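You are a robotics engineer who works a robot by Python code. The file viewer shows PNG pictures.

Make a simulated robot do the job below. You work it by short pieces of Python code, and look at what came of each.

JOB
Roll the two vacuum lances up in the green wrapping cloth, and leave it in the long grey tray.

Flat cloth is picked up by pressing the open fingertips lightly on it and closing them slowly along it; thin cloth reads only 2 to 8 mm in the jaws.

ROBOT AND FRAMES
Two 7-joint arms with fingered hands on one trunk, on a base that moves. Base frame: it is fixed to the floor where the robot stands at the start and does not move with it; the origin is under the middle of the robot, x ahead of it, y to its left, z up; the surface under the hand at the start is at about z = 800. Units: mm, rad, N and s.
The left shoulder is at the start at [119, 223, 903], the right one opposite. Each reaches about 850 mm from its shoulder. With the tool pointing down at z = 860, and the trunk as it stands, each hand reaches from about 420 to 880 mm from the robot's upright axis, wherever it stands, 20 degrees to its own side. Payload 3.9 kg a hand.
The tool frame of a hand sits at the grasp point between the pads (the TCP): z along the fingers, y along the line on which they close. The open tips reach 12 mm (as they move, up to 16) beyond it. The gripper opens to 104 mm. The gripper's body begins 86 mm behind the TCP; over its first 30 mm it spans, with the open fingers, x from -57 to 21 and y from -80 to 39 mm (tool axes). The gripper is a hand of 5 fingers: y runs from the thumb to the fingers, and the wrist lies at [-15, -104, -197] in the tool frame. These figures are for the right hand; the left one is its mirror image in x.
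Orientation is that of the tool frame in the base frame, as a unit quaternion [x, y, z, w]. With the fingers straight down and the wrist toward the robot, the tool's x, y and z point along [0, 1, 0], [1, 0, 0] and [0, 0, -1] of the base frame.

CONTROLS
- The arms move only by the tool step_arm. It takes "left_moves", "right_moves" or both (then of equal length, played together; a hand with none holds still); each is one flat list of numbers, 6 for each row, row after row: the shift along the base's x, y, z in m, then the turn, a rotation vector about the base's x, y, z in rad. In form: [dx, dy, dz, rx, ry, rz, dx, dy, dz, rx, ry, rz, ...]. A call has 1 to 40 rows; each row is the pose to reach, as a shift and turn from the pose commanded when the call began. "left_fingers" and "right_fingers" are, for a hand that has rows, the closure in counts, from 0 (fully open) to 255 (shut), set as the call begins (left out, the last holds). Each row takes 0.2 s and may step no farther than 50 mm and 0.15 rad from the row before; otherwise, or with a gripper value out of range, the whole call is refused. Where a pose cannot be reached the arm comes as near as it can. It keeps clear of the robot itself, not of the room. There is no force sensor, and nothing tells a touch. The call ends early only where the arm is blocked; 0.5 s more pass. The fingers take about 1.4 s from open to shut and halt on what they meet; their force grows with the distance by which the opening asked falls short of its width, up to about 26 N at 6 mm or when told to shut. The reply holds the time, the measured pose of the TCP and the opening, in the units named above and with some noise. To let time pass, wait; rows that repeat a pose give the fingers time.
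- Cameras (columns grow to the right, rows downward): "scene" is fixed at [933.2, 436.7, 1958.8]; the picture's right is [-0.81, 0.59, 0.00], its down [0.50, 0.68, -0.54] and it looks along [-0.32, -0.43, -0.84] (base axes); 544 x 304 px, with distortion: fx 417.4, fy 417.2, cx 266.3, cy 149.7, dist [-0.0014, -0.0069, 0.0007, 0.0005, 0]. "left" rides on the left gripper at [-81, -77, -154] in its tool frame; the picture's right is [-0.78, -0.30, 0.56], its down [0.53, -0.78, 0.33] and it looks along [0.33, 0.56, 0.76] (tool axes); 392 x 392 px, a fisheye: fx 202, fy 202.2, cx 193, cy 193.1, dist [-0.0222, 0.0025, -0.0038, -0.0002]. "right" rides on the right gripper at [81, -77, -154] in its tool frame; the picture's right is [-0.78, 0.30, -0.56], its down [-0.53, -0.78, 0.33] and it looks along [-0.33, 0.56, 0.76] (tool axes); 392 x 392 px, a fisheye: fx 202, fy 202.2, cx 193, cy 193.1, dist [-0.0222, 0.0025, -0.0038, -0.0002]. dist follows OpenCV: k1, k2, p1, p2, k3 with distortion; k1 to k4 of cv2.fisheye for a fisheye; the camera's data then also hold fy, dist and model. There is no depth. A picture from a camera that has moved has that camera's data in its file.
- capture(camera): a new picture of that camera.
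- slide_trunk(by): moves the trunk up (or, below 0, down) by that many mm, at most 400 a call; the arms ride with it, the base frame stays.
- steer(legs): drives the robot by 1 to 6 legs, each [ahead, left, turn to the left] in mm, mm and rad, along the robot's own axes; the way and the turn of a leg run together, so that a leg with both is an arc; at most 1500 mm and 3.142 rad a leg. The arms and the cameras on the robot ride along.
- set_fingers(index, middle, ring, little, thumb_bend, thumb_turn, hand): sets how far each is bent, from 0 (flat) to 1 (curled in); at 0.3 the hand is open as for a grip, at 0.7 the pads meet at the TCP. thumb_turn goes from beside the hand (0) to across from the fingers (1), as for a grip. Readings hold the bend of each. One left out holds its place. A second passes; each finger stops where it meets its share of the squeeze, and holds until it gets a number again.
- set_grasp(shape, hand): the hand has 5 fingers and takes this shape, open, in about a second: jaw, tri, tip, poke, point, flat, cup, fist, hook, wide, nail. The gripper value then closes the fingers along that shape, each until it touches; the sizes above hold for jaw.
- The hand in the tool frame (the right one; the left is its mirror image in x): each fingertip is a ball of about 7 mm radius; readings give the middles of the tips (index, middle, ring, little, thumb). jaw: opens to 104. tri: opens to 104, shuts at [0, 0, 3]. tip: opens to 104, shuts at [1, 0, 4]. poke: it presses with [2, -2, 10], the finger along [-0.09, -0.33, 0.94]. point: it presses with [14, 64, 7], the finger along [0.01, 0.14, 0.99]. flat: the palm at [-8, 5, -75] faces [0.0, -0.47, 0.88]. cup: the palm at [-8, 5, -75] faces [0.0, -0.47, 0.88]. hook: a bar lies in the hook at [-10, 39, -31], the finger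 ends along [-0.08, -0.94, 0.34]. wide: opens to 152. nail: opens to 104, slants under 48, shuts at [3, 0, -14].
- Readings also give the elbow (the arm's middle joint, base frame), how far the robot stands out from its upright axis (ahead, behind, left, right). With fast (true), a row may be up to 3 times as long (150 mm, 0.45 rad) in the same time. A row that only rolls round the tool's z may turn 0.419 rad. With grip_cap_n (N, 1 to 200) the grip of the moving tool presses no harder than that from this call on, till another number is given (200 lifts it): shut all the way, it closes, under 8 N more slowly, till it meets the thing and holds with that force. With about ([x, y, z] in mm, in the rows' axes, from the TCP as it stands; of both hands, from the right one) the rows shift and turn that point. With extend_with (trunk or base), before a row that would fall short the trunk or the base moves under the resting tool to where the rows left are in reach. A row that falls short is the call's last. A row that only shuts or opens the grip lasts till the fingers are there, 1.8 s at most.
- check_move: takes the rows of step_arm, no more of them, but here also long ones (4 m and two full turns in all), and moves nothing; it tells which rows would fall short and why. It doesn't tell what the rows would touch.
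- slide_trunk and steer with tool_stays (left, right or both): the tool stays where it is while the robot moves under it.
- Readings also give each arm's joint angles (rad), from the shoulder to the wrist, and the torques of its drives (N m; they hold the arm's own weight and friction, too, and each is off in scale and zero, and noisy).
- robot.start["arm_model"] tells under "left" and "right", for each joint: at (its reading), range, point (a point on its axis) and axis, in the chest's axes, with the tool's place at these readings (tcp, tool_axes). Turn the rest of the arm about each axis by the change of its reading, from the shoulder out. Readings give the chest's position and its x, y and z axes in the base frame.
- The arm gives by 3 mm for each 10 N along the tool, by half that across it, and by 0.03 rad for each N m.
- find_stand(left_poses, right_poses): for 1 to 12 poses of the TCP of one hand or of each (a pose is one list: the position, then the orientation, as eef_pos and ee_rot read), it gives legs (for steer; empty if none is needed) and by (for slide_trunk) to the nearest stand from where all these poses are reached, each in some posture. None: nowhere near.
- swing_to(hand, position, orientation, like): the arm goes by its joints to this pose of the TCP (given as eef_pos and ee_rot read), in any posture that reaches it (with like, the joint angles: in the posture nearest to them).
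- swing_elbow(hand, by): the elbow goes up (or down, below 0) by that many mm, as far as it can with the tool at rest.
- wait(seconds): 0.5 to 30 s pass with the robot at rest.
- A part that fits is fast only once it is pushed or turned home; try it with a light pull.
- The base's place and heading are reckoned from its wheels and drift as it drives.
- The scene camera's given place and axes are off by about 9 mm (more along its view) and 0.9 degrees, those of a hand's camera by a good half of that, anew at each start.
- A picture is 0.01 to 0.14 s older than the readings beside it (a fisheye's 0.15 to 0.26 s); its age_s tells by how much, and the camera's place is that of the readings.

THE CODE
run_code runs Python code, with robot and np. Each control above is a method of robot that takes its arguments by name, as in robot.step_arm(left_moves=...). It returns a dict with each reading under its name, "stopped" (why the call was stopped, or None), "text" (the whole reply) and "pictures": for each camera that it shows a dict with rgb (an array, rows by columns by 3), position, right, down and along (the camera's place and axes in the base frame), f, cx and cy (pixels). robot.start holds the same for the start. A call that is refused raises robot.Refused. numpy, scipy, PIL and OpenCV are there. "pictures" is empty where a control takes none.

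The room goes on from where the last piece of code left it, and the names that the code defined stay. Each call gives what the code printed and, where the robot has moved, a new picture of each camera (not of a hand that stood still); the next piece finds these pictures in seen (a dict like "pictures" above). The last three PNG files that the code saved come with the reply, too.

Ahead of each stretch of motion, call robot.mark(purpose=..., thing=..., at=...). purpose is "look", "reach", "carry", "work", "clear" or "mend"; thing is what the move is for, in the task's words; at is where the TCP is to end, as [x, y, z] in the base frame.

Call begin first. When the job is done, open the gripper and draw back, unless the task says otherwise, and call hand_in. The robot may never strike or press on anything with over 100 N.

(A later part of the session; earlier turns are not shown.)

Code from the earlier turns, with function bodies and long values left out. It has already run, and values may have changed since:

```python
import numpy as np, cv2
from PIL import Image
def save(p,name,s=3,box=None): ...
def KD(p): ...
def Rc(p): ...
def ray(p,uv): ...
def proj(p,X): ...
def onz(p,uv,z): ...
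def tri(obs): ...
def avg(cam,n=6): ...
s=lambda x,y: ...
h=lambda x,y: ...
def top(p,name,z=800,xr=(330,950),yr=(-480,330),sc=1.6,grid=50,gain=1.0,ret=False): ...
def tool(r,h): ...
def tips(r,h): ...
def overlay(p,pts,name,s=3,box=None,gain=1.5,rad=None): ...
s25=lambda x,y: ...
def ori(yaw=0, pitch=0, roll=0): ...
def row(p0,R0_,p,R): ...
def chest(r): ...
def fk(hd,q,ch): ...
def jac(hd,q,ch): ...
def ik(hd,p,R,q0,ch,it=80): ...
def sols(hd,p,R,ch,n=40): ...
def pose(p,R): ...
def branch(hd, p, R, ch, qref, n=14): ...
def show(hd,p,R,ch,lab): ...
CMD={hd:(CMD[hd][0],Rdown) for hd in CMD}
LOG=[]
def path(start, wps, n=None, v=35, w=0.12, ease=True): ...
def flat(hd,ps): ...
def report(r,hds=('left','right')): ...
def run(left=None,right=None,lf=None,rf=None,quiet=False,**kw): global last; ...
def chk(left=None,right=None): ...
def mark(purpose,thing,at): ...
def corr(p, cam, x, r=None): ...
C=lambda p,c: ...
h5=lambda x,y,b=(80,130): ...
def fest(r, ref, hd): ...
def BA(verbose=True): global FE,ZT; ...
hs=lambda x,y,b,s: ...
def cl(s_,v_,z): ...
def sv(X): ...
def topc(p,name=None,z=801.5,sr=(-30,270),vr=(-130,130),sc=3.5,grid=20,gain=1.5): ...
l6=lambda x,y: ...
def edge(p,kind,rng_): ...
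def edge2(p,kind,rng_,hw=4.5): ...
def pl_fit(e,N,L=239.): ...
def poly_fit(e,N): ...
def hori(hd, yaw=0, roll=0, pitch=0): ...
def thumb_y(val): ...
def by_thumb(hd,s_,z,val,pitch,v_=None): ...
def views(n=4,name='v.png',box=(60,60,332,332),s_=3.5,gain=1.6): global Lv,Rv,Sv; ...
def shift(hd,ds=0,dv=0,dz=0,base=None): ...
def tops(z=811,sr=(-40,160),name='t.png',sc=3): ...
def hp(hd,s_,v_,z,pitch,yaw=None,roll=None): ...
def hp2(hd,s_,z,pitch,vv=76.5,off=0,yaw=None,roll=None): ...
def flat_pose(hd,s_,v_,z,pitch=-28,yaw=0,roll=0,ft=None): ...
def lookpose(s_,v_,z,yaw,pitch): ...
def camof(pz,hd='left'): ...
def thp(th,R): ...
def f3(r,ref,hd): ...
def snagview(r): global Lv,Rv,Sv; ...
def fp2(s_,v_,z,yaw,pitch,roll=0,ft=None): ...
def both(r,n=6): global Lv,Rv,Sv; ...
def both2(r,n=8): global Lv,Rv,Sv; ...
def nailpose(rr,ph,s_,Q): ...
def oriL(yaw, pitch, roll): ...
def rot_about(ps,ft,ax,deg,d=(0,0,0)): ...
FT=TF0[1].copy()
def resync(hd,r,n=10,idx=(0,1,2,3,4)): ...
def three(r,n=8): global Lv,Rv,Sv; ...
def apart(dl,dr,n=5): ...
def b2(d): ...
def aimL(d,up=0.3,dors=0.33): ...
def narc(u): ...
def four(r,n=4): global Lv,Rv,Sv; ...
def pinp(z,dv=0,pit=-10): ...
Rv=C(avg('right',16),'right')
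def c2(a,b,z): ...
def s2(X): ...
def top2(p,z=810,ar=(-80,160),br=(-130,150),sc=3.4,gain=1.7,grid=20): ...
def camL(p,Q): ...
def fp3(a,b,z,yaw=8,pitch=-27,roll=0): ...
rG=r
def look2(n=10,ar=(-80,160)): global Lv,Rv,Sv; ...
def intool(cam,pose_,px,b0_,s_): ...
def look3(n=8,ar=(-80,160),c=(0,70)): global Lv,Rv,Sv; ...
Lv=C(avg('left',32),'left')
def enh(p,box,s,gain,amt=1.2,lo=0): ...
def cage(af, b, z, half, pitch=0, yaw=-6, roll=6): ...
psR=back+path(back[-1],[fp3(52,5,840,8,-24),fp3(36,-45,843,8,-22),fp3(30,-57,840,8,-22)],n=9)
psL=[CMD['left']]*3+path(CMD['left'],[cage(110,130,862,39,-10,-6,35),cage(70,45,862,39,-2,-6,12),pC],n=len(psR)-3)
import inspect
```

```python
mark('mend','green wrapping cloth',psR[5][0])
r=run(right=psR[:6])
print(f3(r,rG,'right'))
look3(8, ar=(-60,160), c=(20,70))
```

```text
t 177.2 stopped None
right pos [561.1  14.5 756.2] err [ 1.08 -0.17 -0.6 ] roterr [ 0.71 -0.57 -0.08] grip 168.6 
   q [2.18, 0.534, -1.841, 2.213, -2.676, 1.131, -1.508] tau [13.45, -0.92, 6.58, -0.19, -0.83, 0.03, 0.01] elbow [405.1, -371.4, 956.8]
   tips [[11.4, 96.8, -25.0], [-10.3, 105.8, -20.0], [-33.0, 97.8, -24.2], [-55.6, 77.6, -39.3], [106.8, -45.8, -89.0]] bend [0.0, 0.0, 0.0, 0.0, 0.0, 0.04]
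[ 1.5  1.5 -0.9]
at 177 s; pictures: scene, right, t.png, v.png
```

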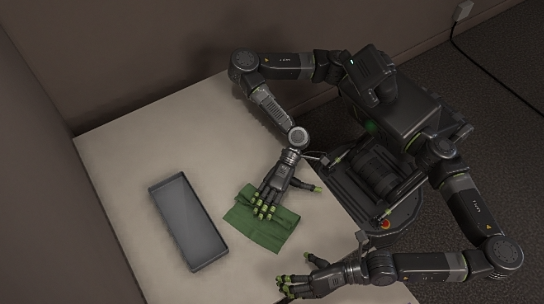

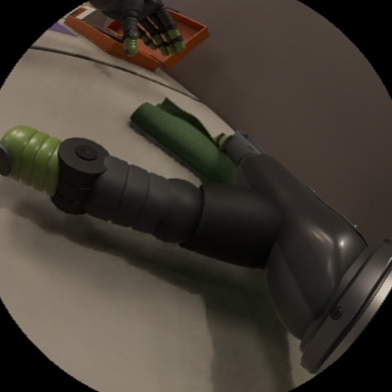

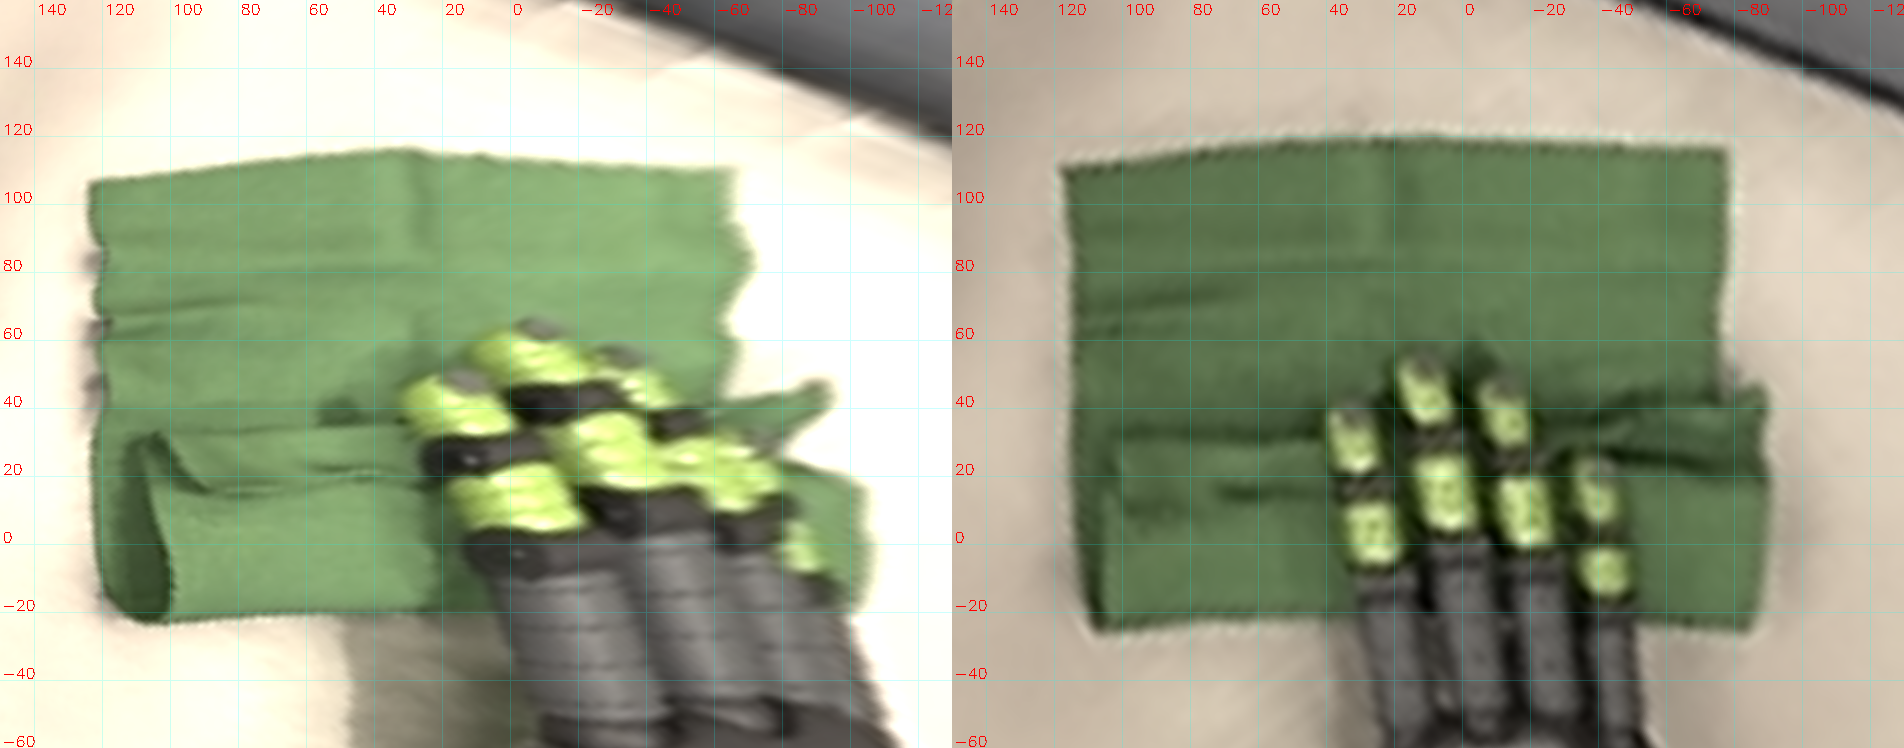

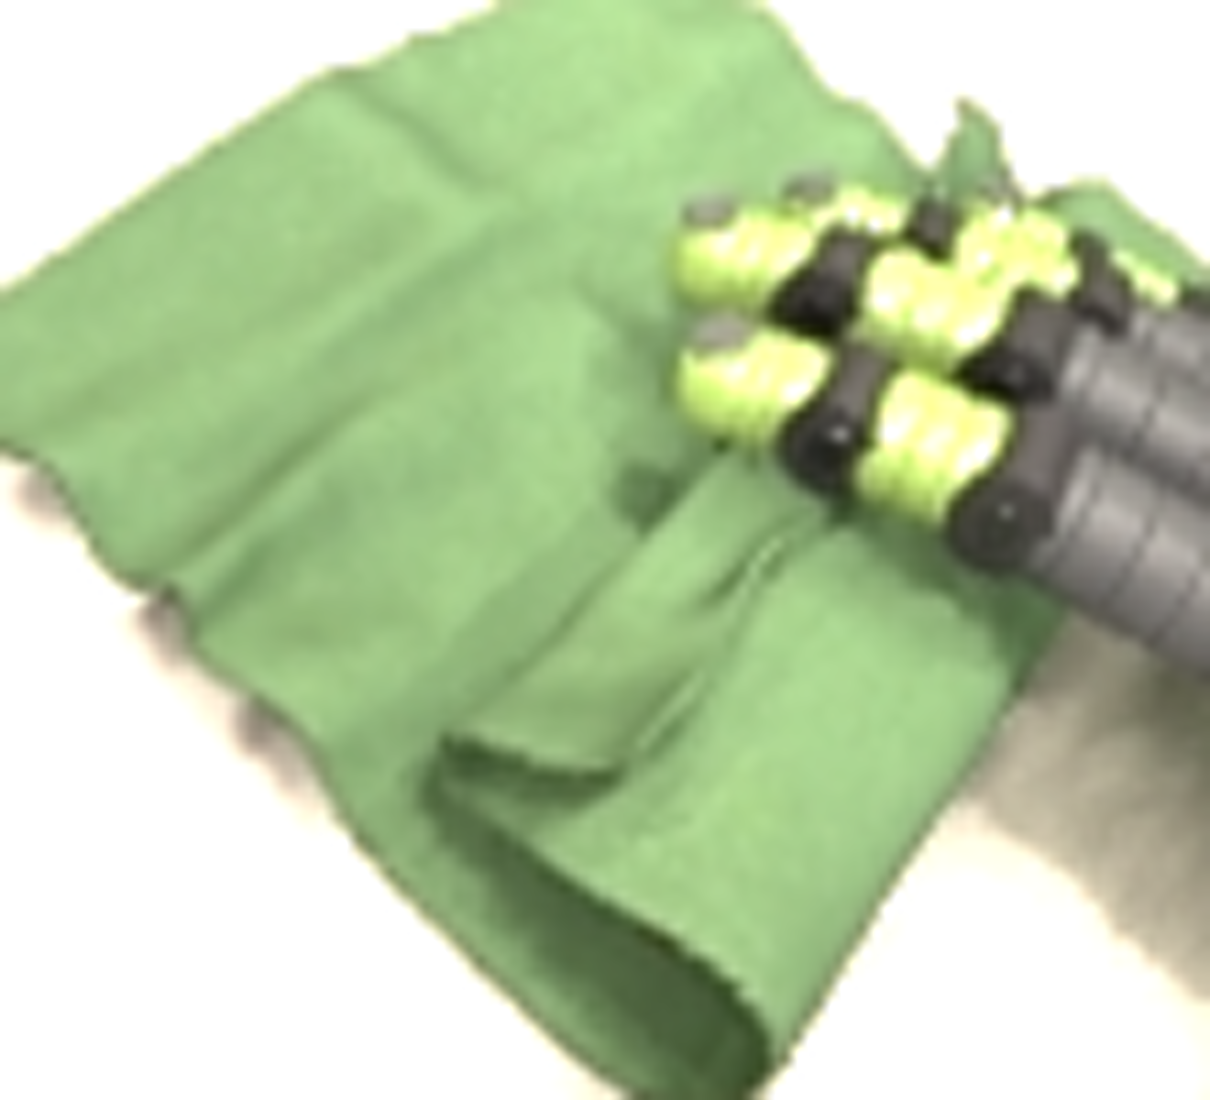

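```python
Lv=C(avg('left',14),'left');Rv=C(avg('right',14),'right');Sv=C(avg('scene',24),'scene')
a=enh(Lv,(232,225,362,335),8,2.0)
b=enh(Rv,(120,85,250,195),8,2.6)
Image.fromarray(a).save('a.png'); Image.fromarray(b).save('b.png')
Image.fromarray(enh(Sv,(212,175,312,262),12,1.7)).save('c.png')
print(s2(Lv['position']),s2(Rv['position']),s2(Sv['position']))
```

```text
[ 19.46 279.61 988.9 ] [-165.33   72.33  861.09] [ 449.75  306.46 1965.48]
at 177 s; pictures: a.png, b.png, c.png
```

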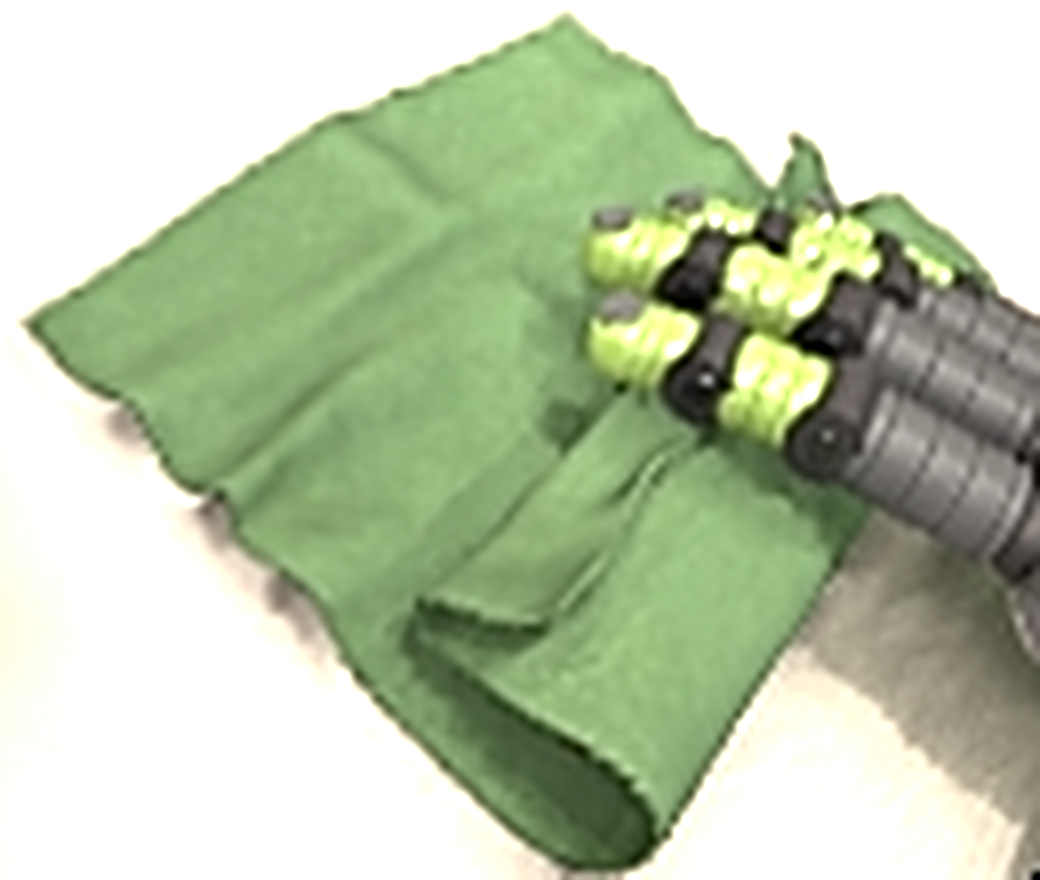

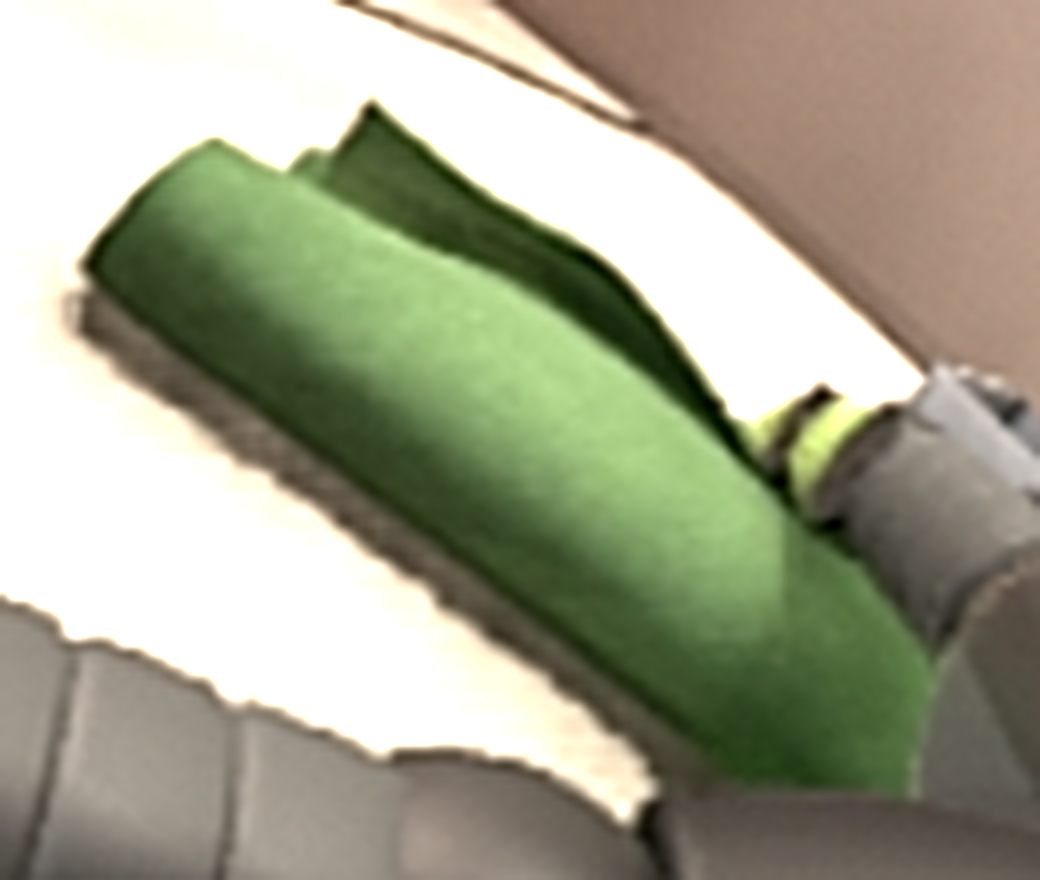

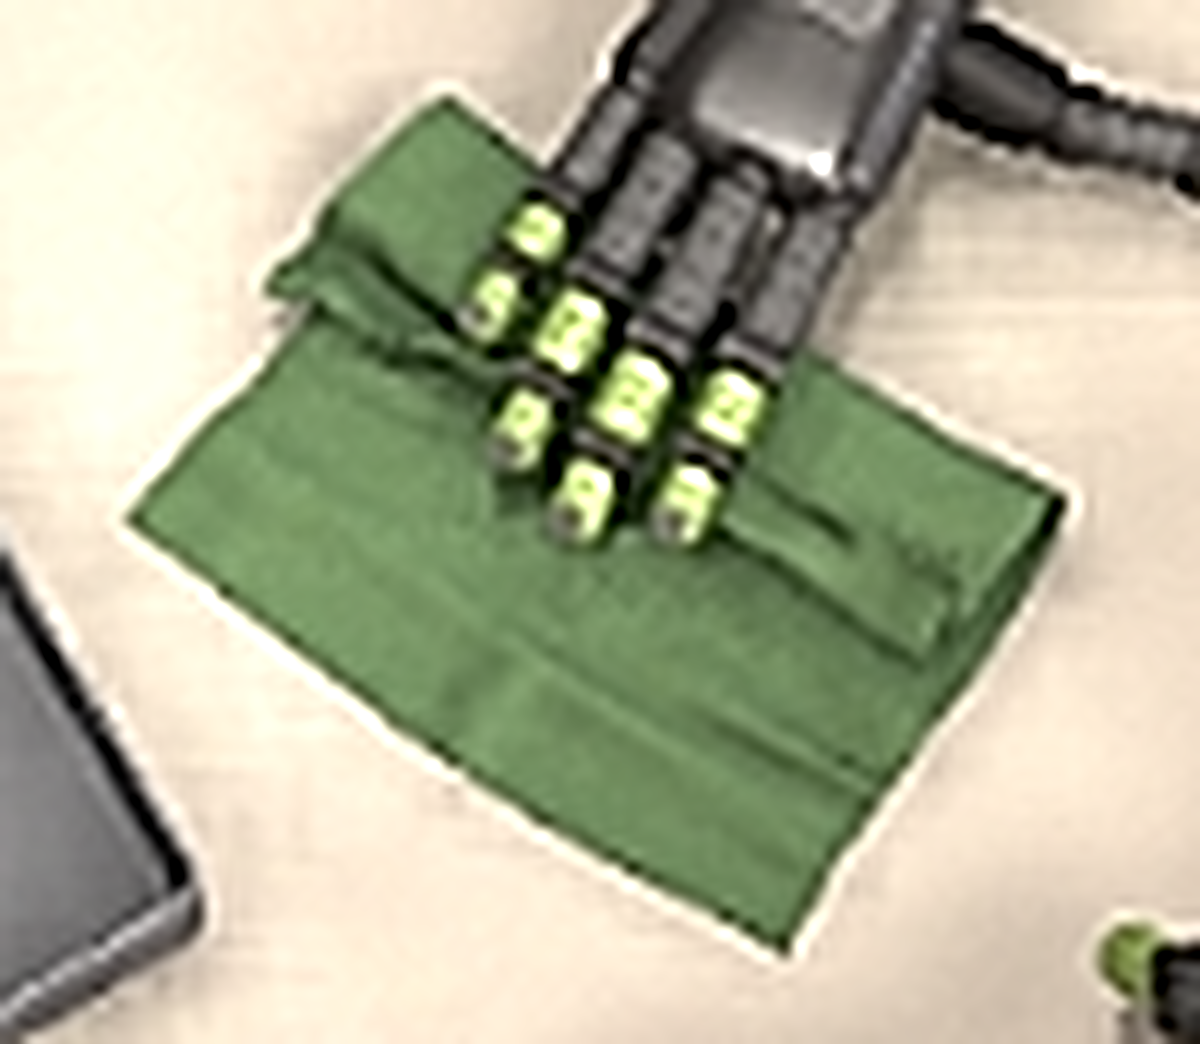

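```python
pL=psL[3:]; 
tgt=cage(50,13,848,40)
d=tgt[0]-pL[-1][0]; print(d)
n=len(pL); pL=[(p+d*max(0,(i-4)/(n-5))**1.0,R) for i,(p,R) in enumerate(pL)]
pR=[psR[5]]*2+psR[6:]+[psR[-1]]
print(len(pL),len(pR))
t=chk(left=pL,right=pR)
for l,r_ in zip(pL,pR):
    print(np.round(s2(l[0]+l[1].apply([0,-40,2])),0),np.round(s2(l[0]+l[1].apply([-6,40,4])),0),'| R index',np.round(s2(r_[0]+r_[1].apply([11.4,96.8,-25])),0))
```

```text
[-8.6  -2.65  0.  ]
13 13
every row is in reach
left fingertips at the last pose, as now bent (base frame): [[661.0, 26.0, 850.0], [658.0, 42.0, 848.0], [656.0, 59.0, 850.0], [649.0, 75.0, 867.0], [544.0, 8.0, 851.0]]
right fingertips at the last pose, as now bent (base frame): [[622.0, -19.0, 842.0], [641.0, -35.0, 840.0], [643.0, -59.0, 841.0], [631.0, -90.0, 846.0], [439.0, -2.0, 847.0]]
[ 91. 185. 848.] [164. 169. 878.] | R index [ 41.  36. 820.]
[ 81. 178. 849.] [154. 163. 877.] | R index [ 41.  36. 820.]
[ 65. 168. 851.] [139. 152. 876.] | R index [ 40.  36. 826.]
[ 49. 154. 853.] [125. 139. 874.] | R index [ 40.  35. 829.]
[ 36. 140. 855.] [113. 125. 873.] | R index [ 38.  29. 838.]
[ 25. 123. 857.] [103. 109. 871.] | R index [ 36.  21. 842.]
[ 15. 106. 858.] [ 93.  91. 870.] | R index [ 33.  10. 843.]
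[  6.  88. 860.] [ 84.  73. 869.] | R index [ 29.  -2. 844.]
[ -4.  69. 862.] [ 75.  54. 868.] | R index [ 25. -14. 845.]
[-13.  49. 863.] [ 66.  34. 866.] | R index [ 21. -26. 844.]
[-22.  29. 860.] [ 57.  14. 861.] | R index [ 17. -35. 843.]
[-28.  15. 853.] [ 51.   1. 852.] | R index [ 15. -38. 841.]
[-31.  11. 851.] [ 48.  -4. 850.] | R index [ 15. -38. 841.]
at 177 s; pictures: scene
```

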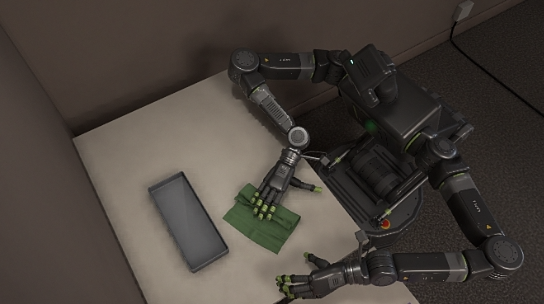

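```python
mark('reach','green wrapping cloth',pL[-1][0])
r=run(left=pL,right=pR,lf=95)
print(np.round([s2(x) for x in tips(r,'left')],1))
rL0=r; rR0=r
Lv=C(avg('left',10),'left');Rv=C(avg('right',10),'right');Sv=C(avg('scene',20),'scene')
Image.fromarray(np.hstack([top2(Lv,z=815,ar=(-60,160)),top2(Sv,z=815,gain=1.4,ar=(-60,160))])).save('t.png')
Image.fromarray(np.hstack([enh(Lv,(60,100,330,370),3,1.9),enh(Rv,(40,20,310,290),3,2.2)])).save('a.png')
```

```text
t 181.1 stopped None
left pos [603.3  20.5 853.2] err [ 0.18 -0.18  0.07] roterr [ 0.03  0.21 -0.2 ] grip 65.0 
   q [2.47, 0.368, -1.705, 1.724, 1.384, -1.447, 1.604] tau [13.98, 0.44, 7.21, -2.82, -0.87, 0.23, -0.11] elbow [398.4, 323.3, 1046.4]
   tips [[-5.5, 39.3, 4.1], [11.1, 40.2, 3.6], [26.9, 41.1, 0.2], [42.5, 42.8, -12.4], [0.0, -40.1, 3.2]] bend [0.45, 0.45, 0.45, 0.45, 0.45, 0.99]
right pos [555.3 -63.9 779.9] err [ 0.23  1.21 -2.16] roterr [ 0.95 -0.53 -0.03] grip 168.5 
   q [2.323, 0.808, -1.862, 2.311, -2.48, 0.984, -1.689] tau [12.11, -1.31, 6.39, -1.29, -0.85, -0.28, -0.03] elbow [348.6, -445.9, 976.0]
   tips [[11.4, 96.8, -25.0], [-10.3, 105.8, -20.0], [-33.0, 97.8, -24.2], [-55.1, 77.3, -37.6], [106.8, -45.8, -89.0]] bend [0.0, 0.0, 0.0, 0.0, 0.0, 0.04]
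[[ 47.7  -3.6 849.6]
 [ 50.3  12.8 848.3]
 [ 53.   28.6 850.1]
 [ 56.5  45.2 861. ]
 [-30.7  10.5 850.2]]
at 181 s; pictures: scene, right, left, t.png, a.png
```

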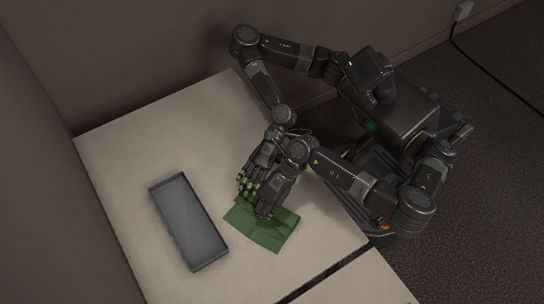

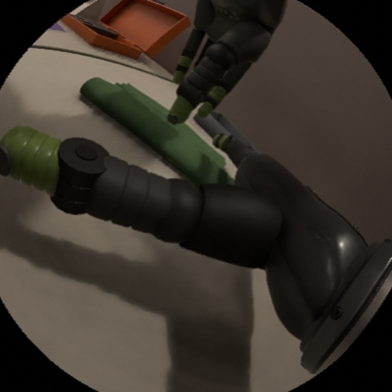

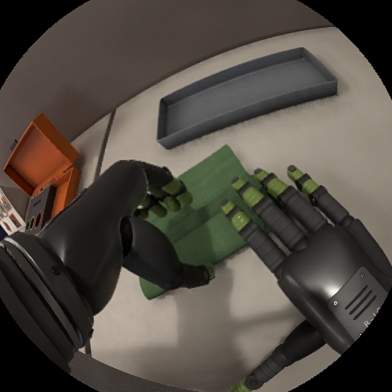

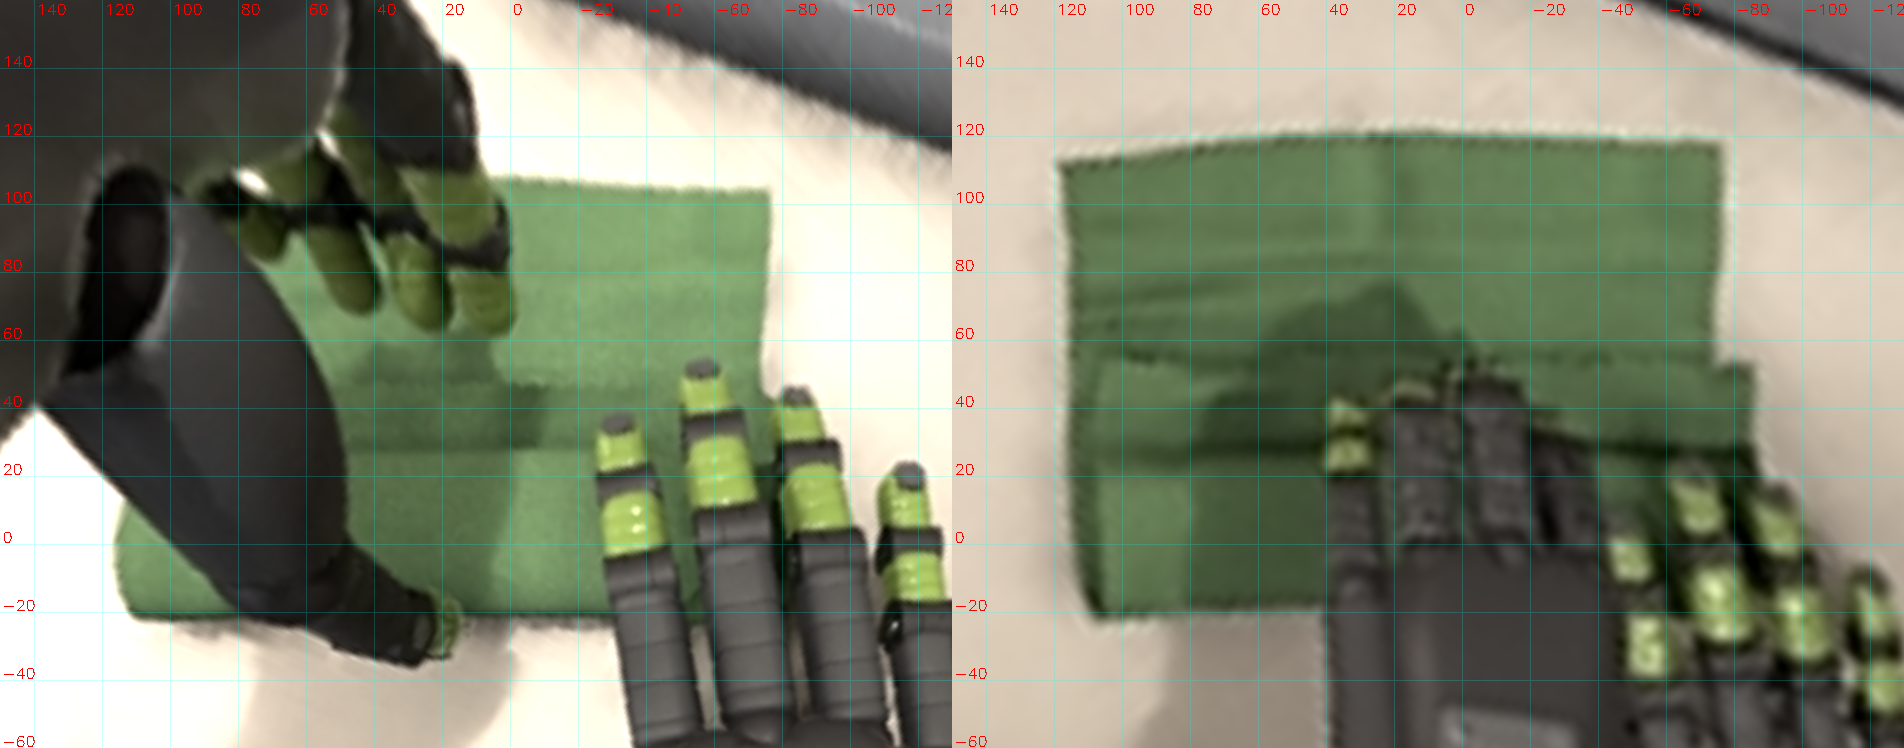

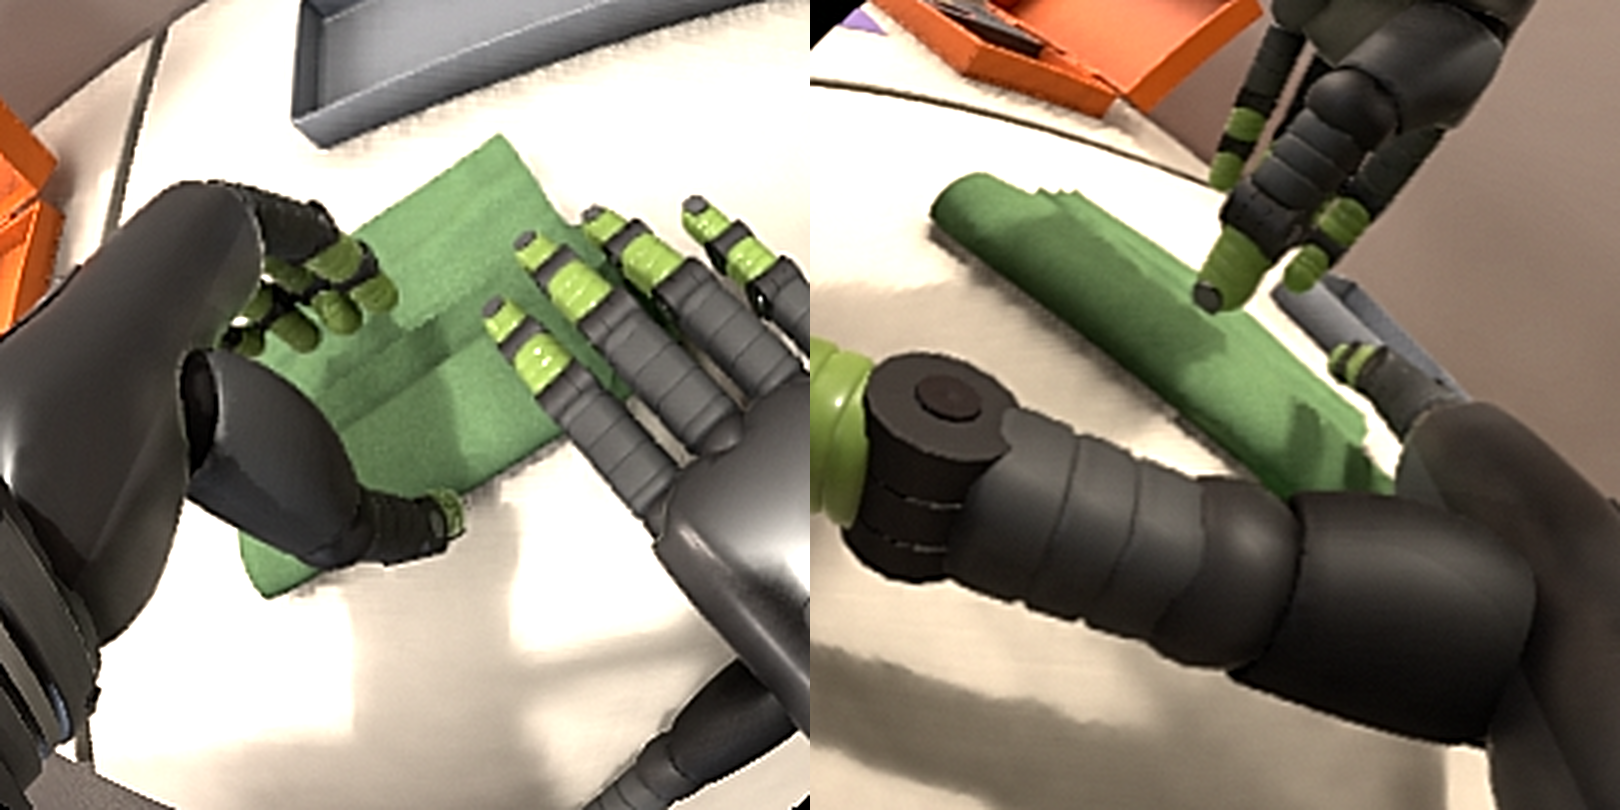

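```python
H=40.2
wp=[cage(36,13,830,H),cage(31,13,824,H),cage(26,13,823.3,H),cage(-14,13,823.3,H)]
ps=path(CMD['left'],wp,v=9)
print(len(ps)); t=chk(left=ps)
# triangulation aids: top views at three heights
ims=[]
for z in (808,816,822):
    ims.append(np.vstack([top2(Lv,z=z,ar=(-40,70),br=(-70,110),sc=3.4,gain=2.0,grid=10),top2(Sv,z=z,gain=1.6,ar=(-40,70),br=(-70,110),sc=3.4,grid=10),top2(Rv,z=z,gain=2.4,ar=(-40,70),br=(-70,110),sc=3.4,grid=10)]))
Image.fromarray(np.hstack(ims)).save('t.png')
print(s2(Lv['position']),s2(Rv['position']))
```

```text
11
every row is in reach
left fingertips at the last pose, as now bent (base frame): [[581.0, 2.0, 825.0], [579.0, 19.0, 823.0], [576.0, 35.0, 825.0], [575.0, 52.0, 836.0], [503.0, -8.0, 825.0]]
[ -72.61  -51.37 1019.48] [-189.99   -1.13  892.06]
at 181 s; pictures: scene, t.png
```

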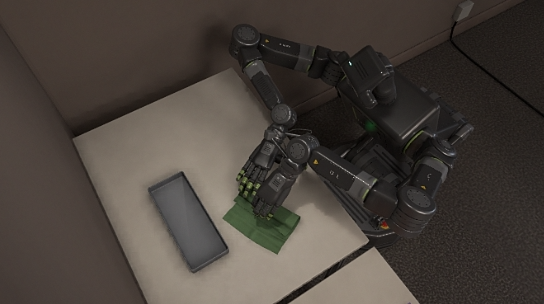

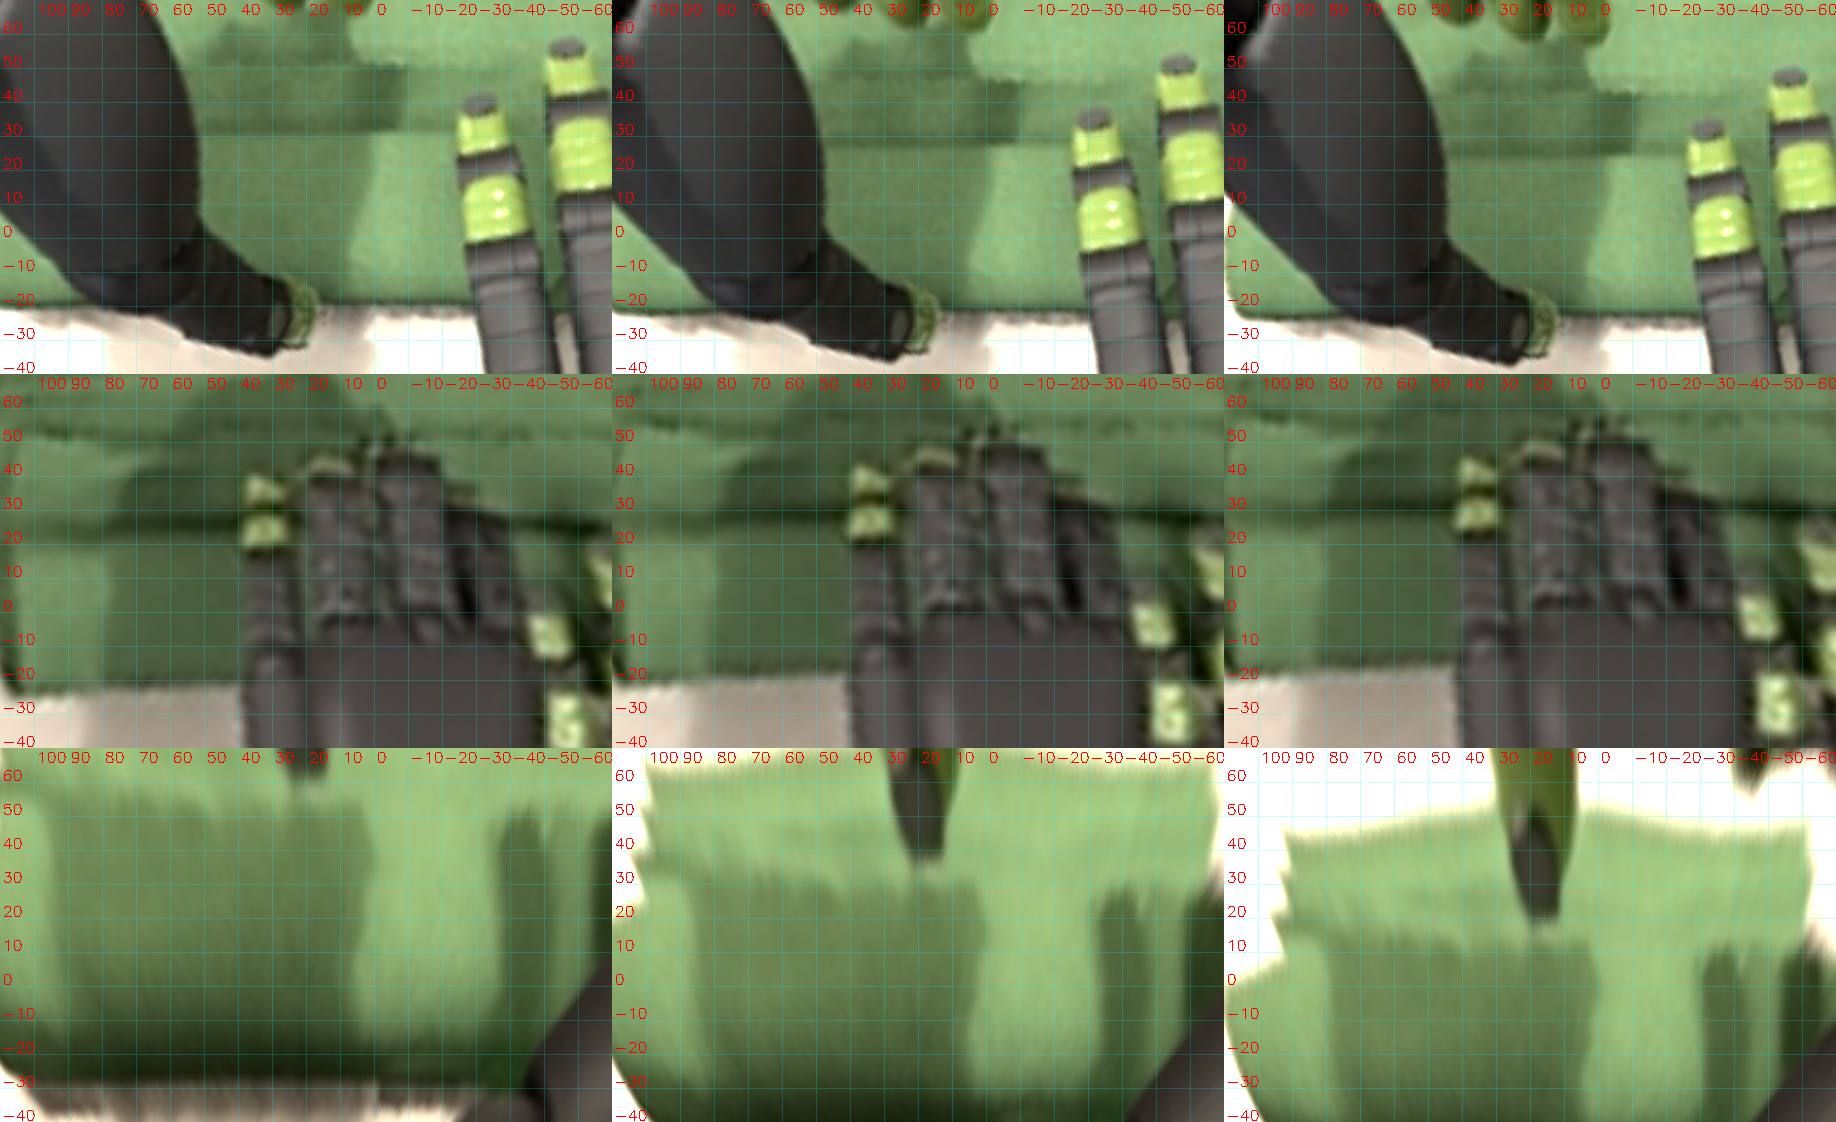

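```python
ims=[]
for k in ['L8','R9','L9','R10','R11','L12','R12','L13']:
    p=globals()[k]; im=np.clip(p['rgb']*1.6,0,255).astype(np.uint8); im=cv2.resize(im,(490,490),interpolation=cv2.INTER_CUBIC); cv2.putText(im,k,(5,20),0,0.7,(255,0,0),2); ims.append(im)
Image.fromarray(np.vstack([np.hstack(ims[:4]),np.hstack(ims[4:])])).save('a.png')
```

```text
at 181 s; pictures: a.png
```

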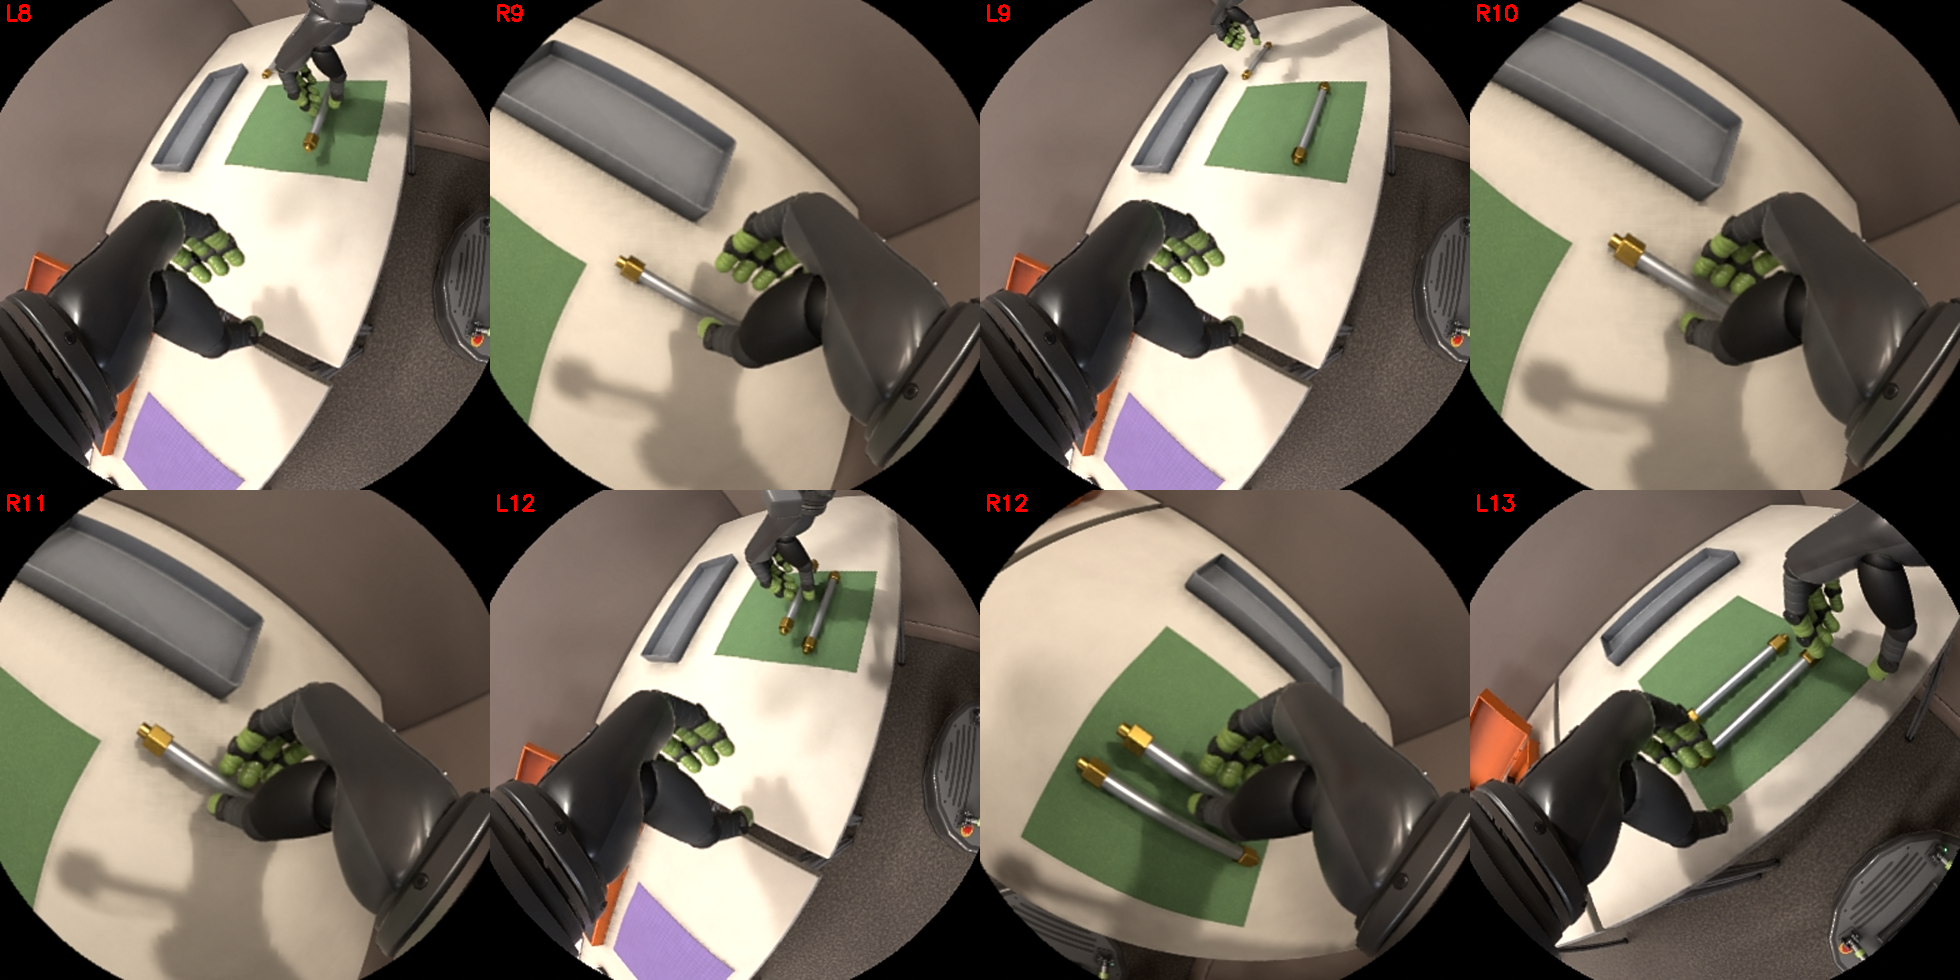

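```python
H=51.0
cg=lambda a,z,H=H,b=15,yaw=0,pitch=0: cage(a,b,z,H,pitch,yaw,6)
wp=[cg(62,838),cg(62,820),cg(57,812),cg(48,811.3),cg(26,811.3)]
ps=path(CMD['left'],wp,n=13)
t=chk(left=ps)
for p,R in ps: print(np.round(s2(p+R.apply([11,H,4])),1),np.round(s2(p+R.apply([0,-H,3])),1))
```

```text
every row is in reach
left fingertips at the last pose, as now bent (base frame): [[610.0, 13.0, 813.0], [606.0, 30.0, 811.0], [602.0, 46.0, 813.0], [599.0, 63.0, 824.0], [533.0, -5.0, 813.0]]
[ 61.1  11.9 848. ] [-41.5  11.3 850.1]
[ 61.4  12.3 847.4] [-41.1   9.8 849.5]
[ 61.9  12.9 845.2] [-40.5   7.7 847.4]
[ 62.1  13.9 841.7] [-40.1   5.6 843.8]
[ 62.   15.  837.3] [-40.    4.2 839.5]
[ 62.   15.  829.1] [-40.    4.2 831.2]
[ 62.   15.  819.8] [-40.    4.2 821.9]
[ 57.5  15.  812.1] [-44.5   4.2 814.3]
[ 49.1  15.  811.3] [-52.9   4.2 813.5]
[ 40.6  15.  811.3] [-61.4   4.2 813.4]
[ 32.6  15.  811.3] [-69.4   4.2 813.4]
[ 27.6  15.  811.3] [-74.4   4.2 813.4]
[ 26.   15.  811.3] [-76.    4.2 813.4]
at 181 s; pictures: scene
```

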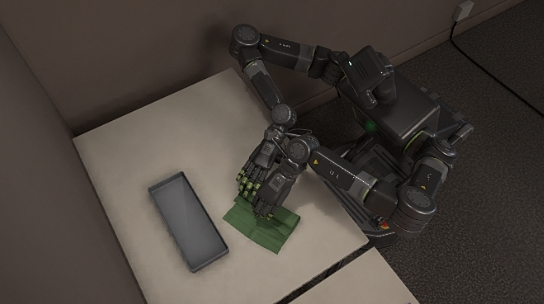

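```python
mark('work','green wrapping cloth',ps[-1][0])
r=run(left=ps[:10],lf=40)
print(np.round([s2(x) for x in tips(r,'left')],1)); rL1=r
def look4(n=8,z=815,ar=(-70,140)):
    global Lv,Rv,Sv
    Lv=C(avg('left',n),'left');Rv=C(avg('right',n),'right');Sv=C(avg('scene',2*n),'scene')
    Image.fromarray(np.hstack([top2(Lv,z=z,ar=ar,gain=1.9),top2(Sv,z=z,gain=1.5,ar=ar)])).save('t.png')
    Image.fromarray(np.hstack([enh(Lv,(120,120,310,310),5,2.0),enh(Rv,(60,40,250,230),5,2.3)])).save('a.png')
look4()
```

```text
t 183.6 stopped None
left pos [583.3  11.2 816.4] err [-1.88 -1.36 -0.03] roterr [ 0.21  0.3  -0.4 ] grip 88.5 
   q [2.44, 0.326, -1.749, 1.801, 1.342, -1.487, 1.817] tau [14.18, -0.32, 7.31, -3.22, -0.7, -0.03, -0.12] elbow [407.0, 306.1, 1038.7]
   tips [[-6.3, 50.1, 3.4], [10.6, 51.0, 4.2], [26.8, 50.5, 0.3], [43.0, 51.6, -16.3], [0.3, -51.3, 3.4]] bend [0.37, 0.36, 0.36, 0.36, 0.36, 0.98]
[[ 37.4  -3.2 813.5]
 [ 38.4  13.5 811. ]
 [ 38.   30.  813.2]
 [ 39.3  47.8 828.1]
 [-64.    4.1 813.2]]
at 184 s; pictures: scene, left, t.png, a.png
```

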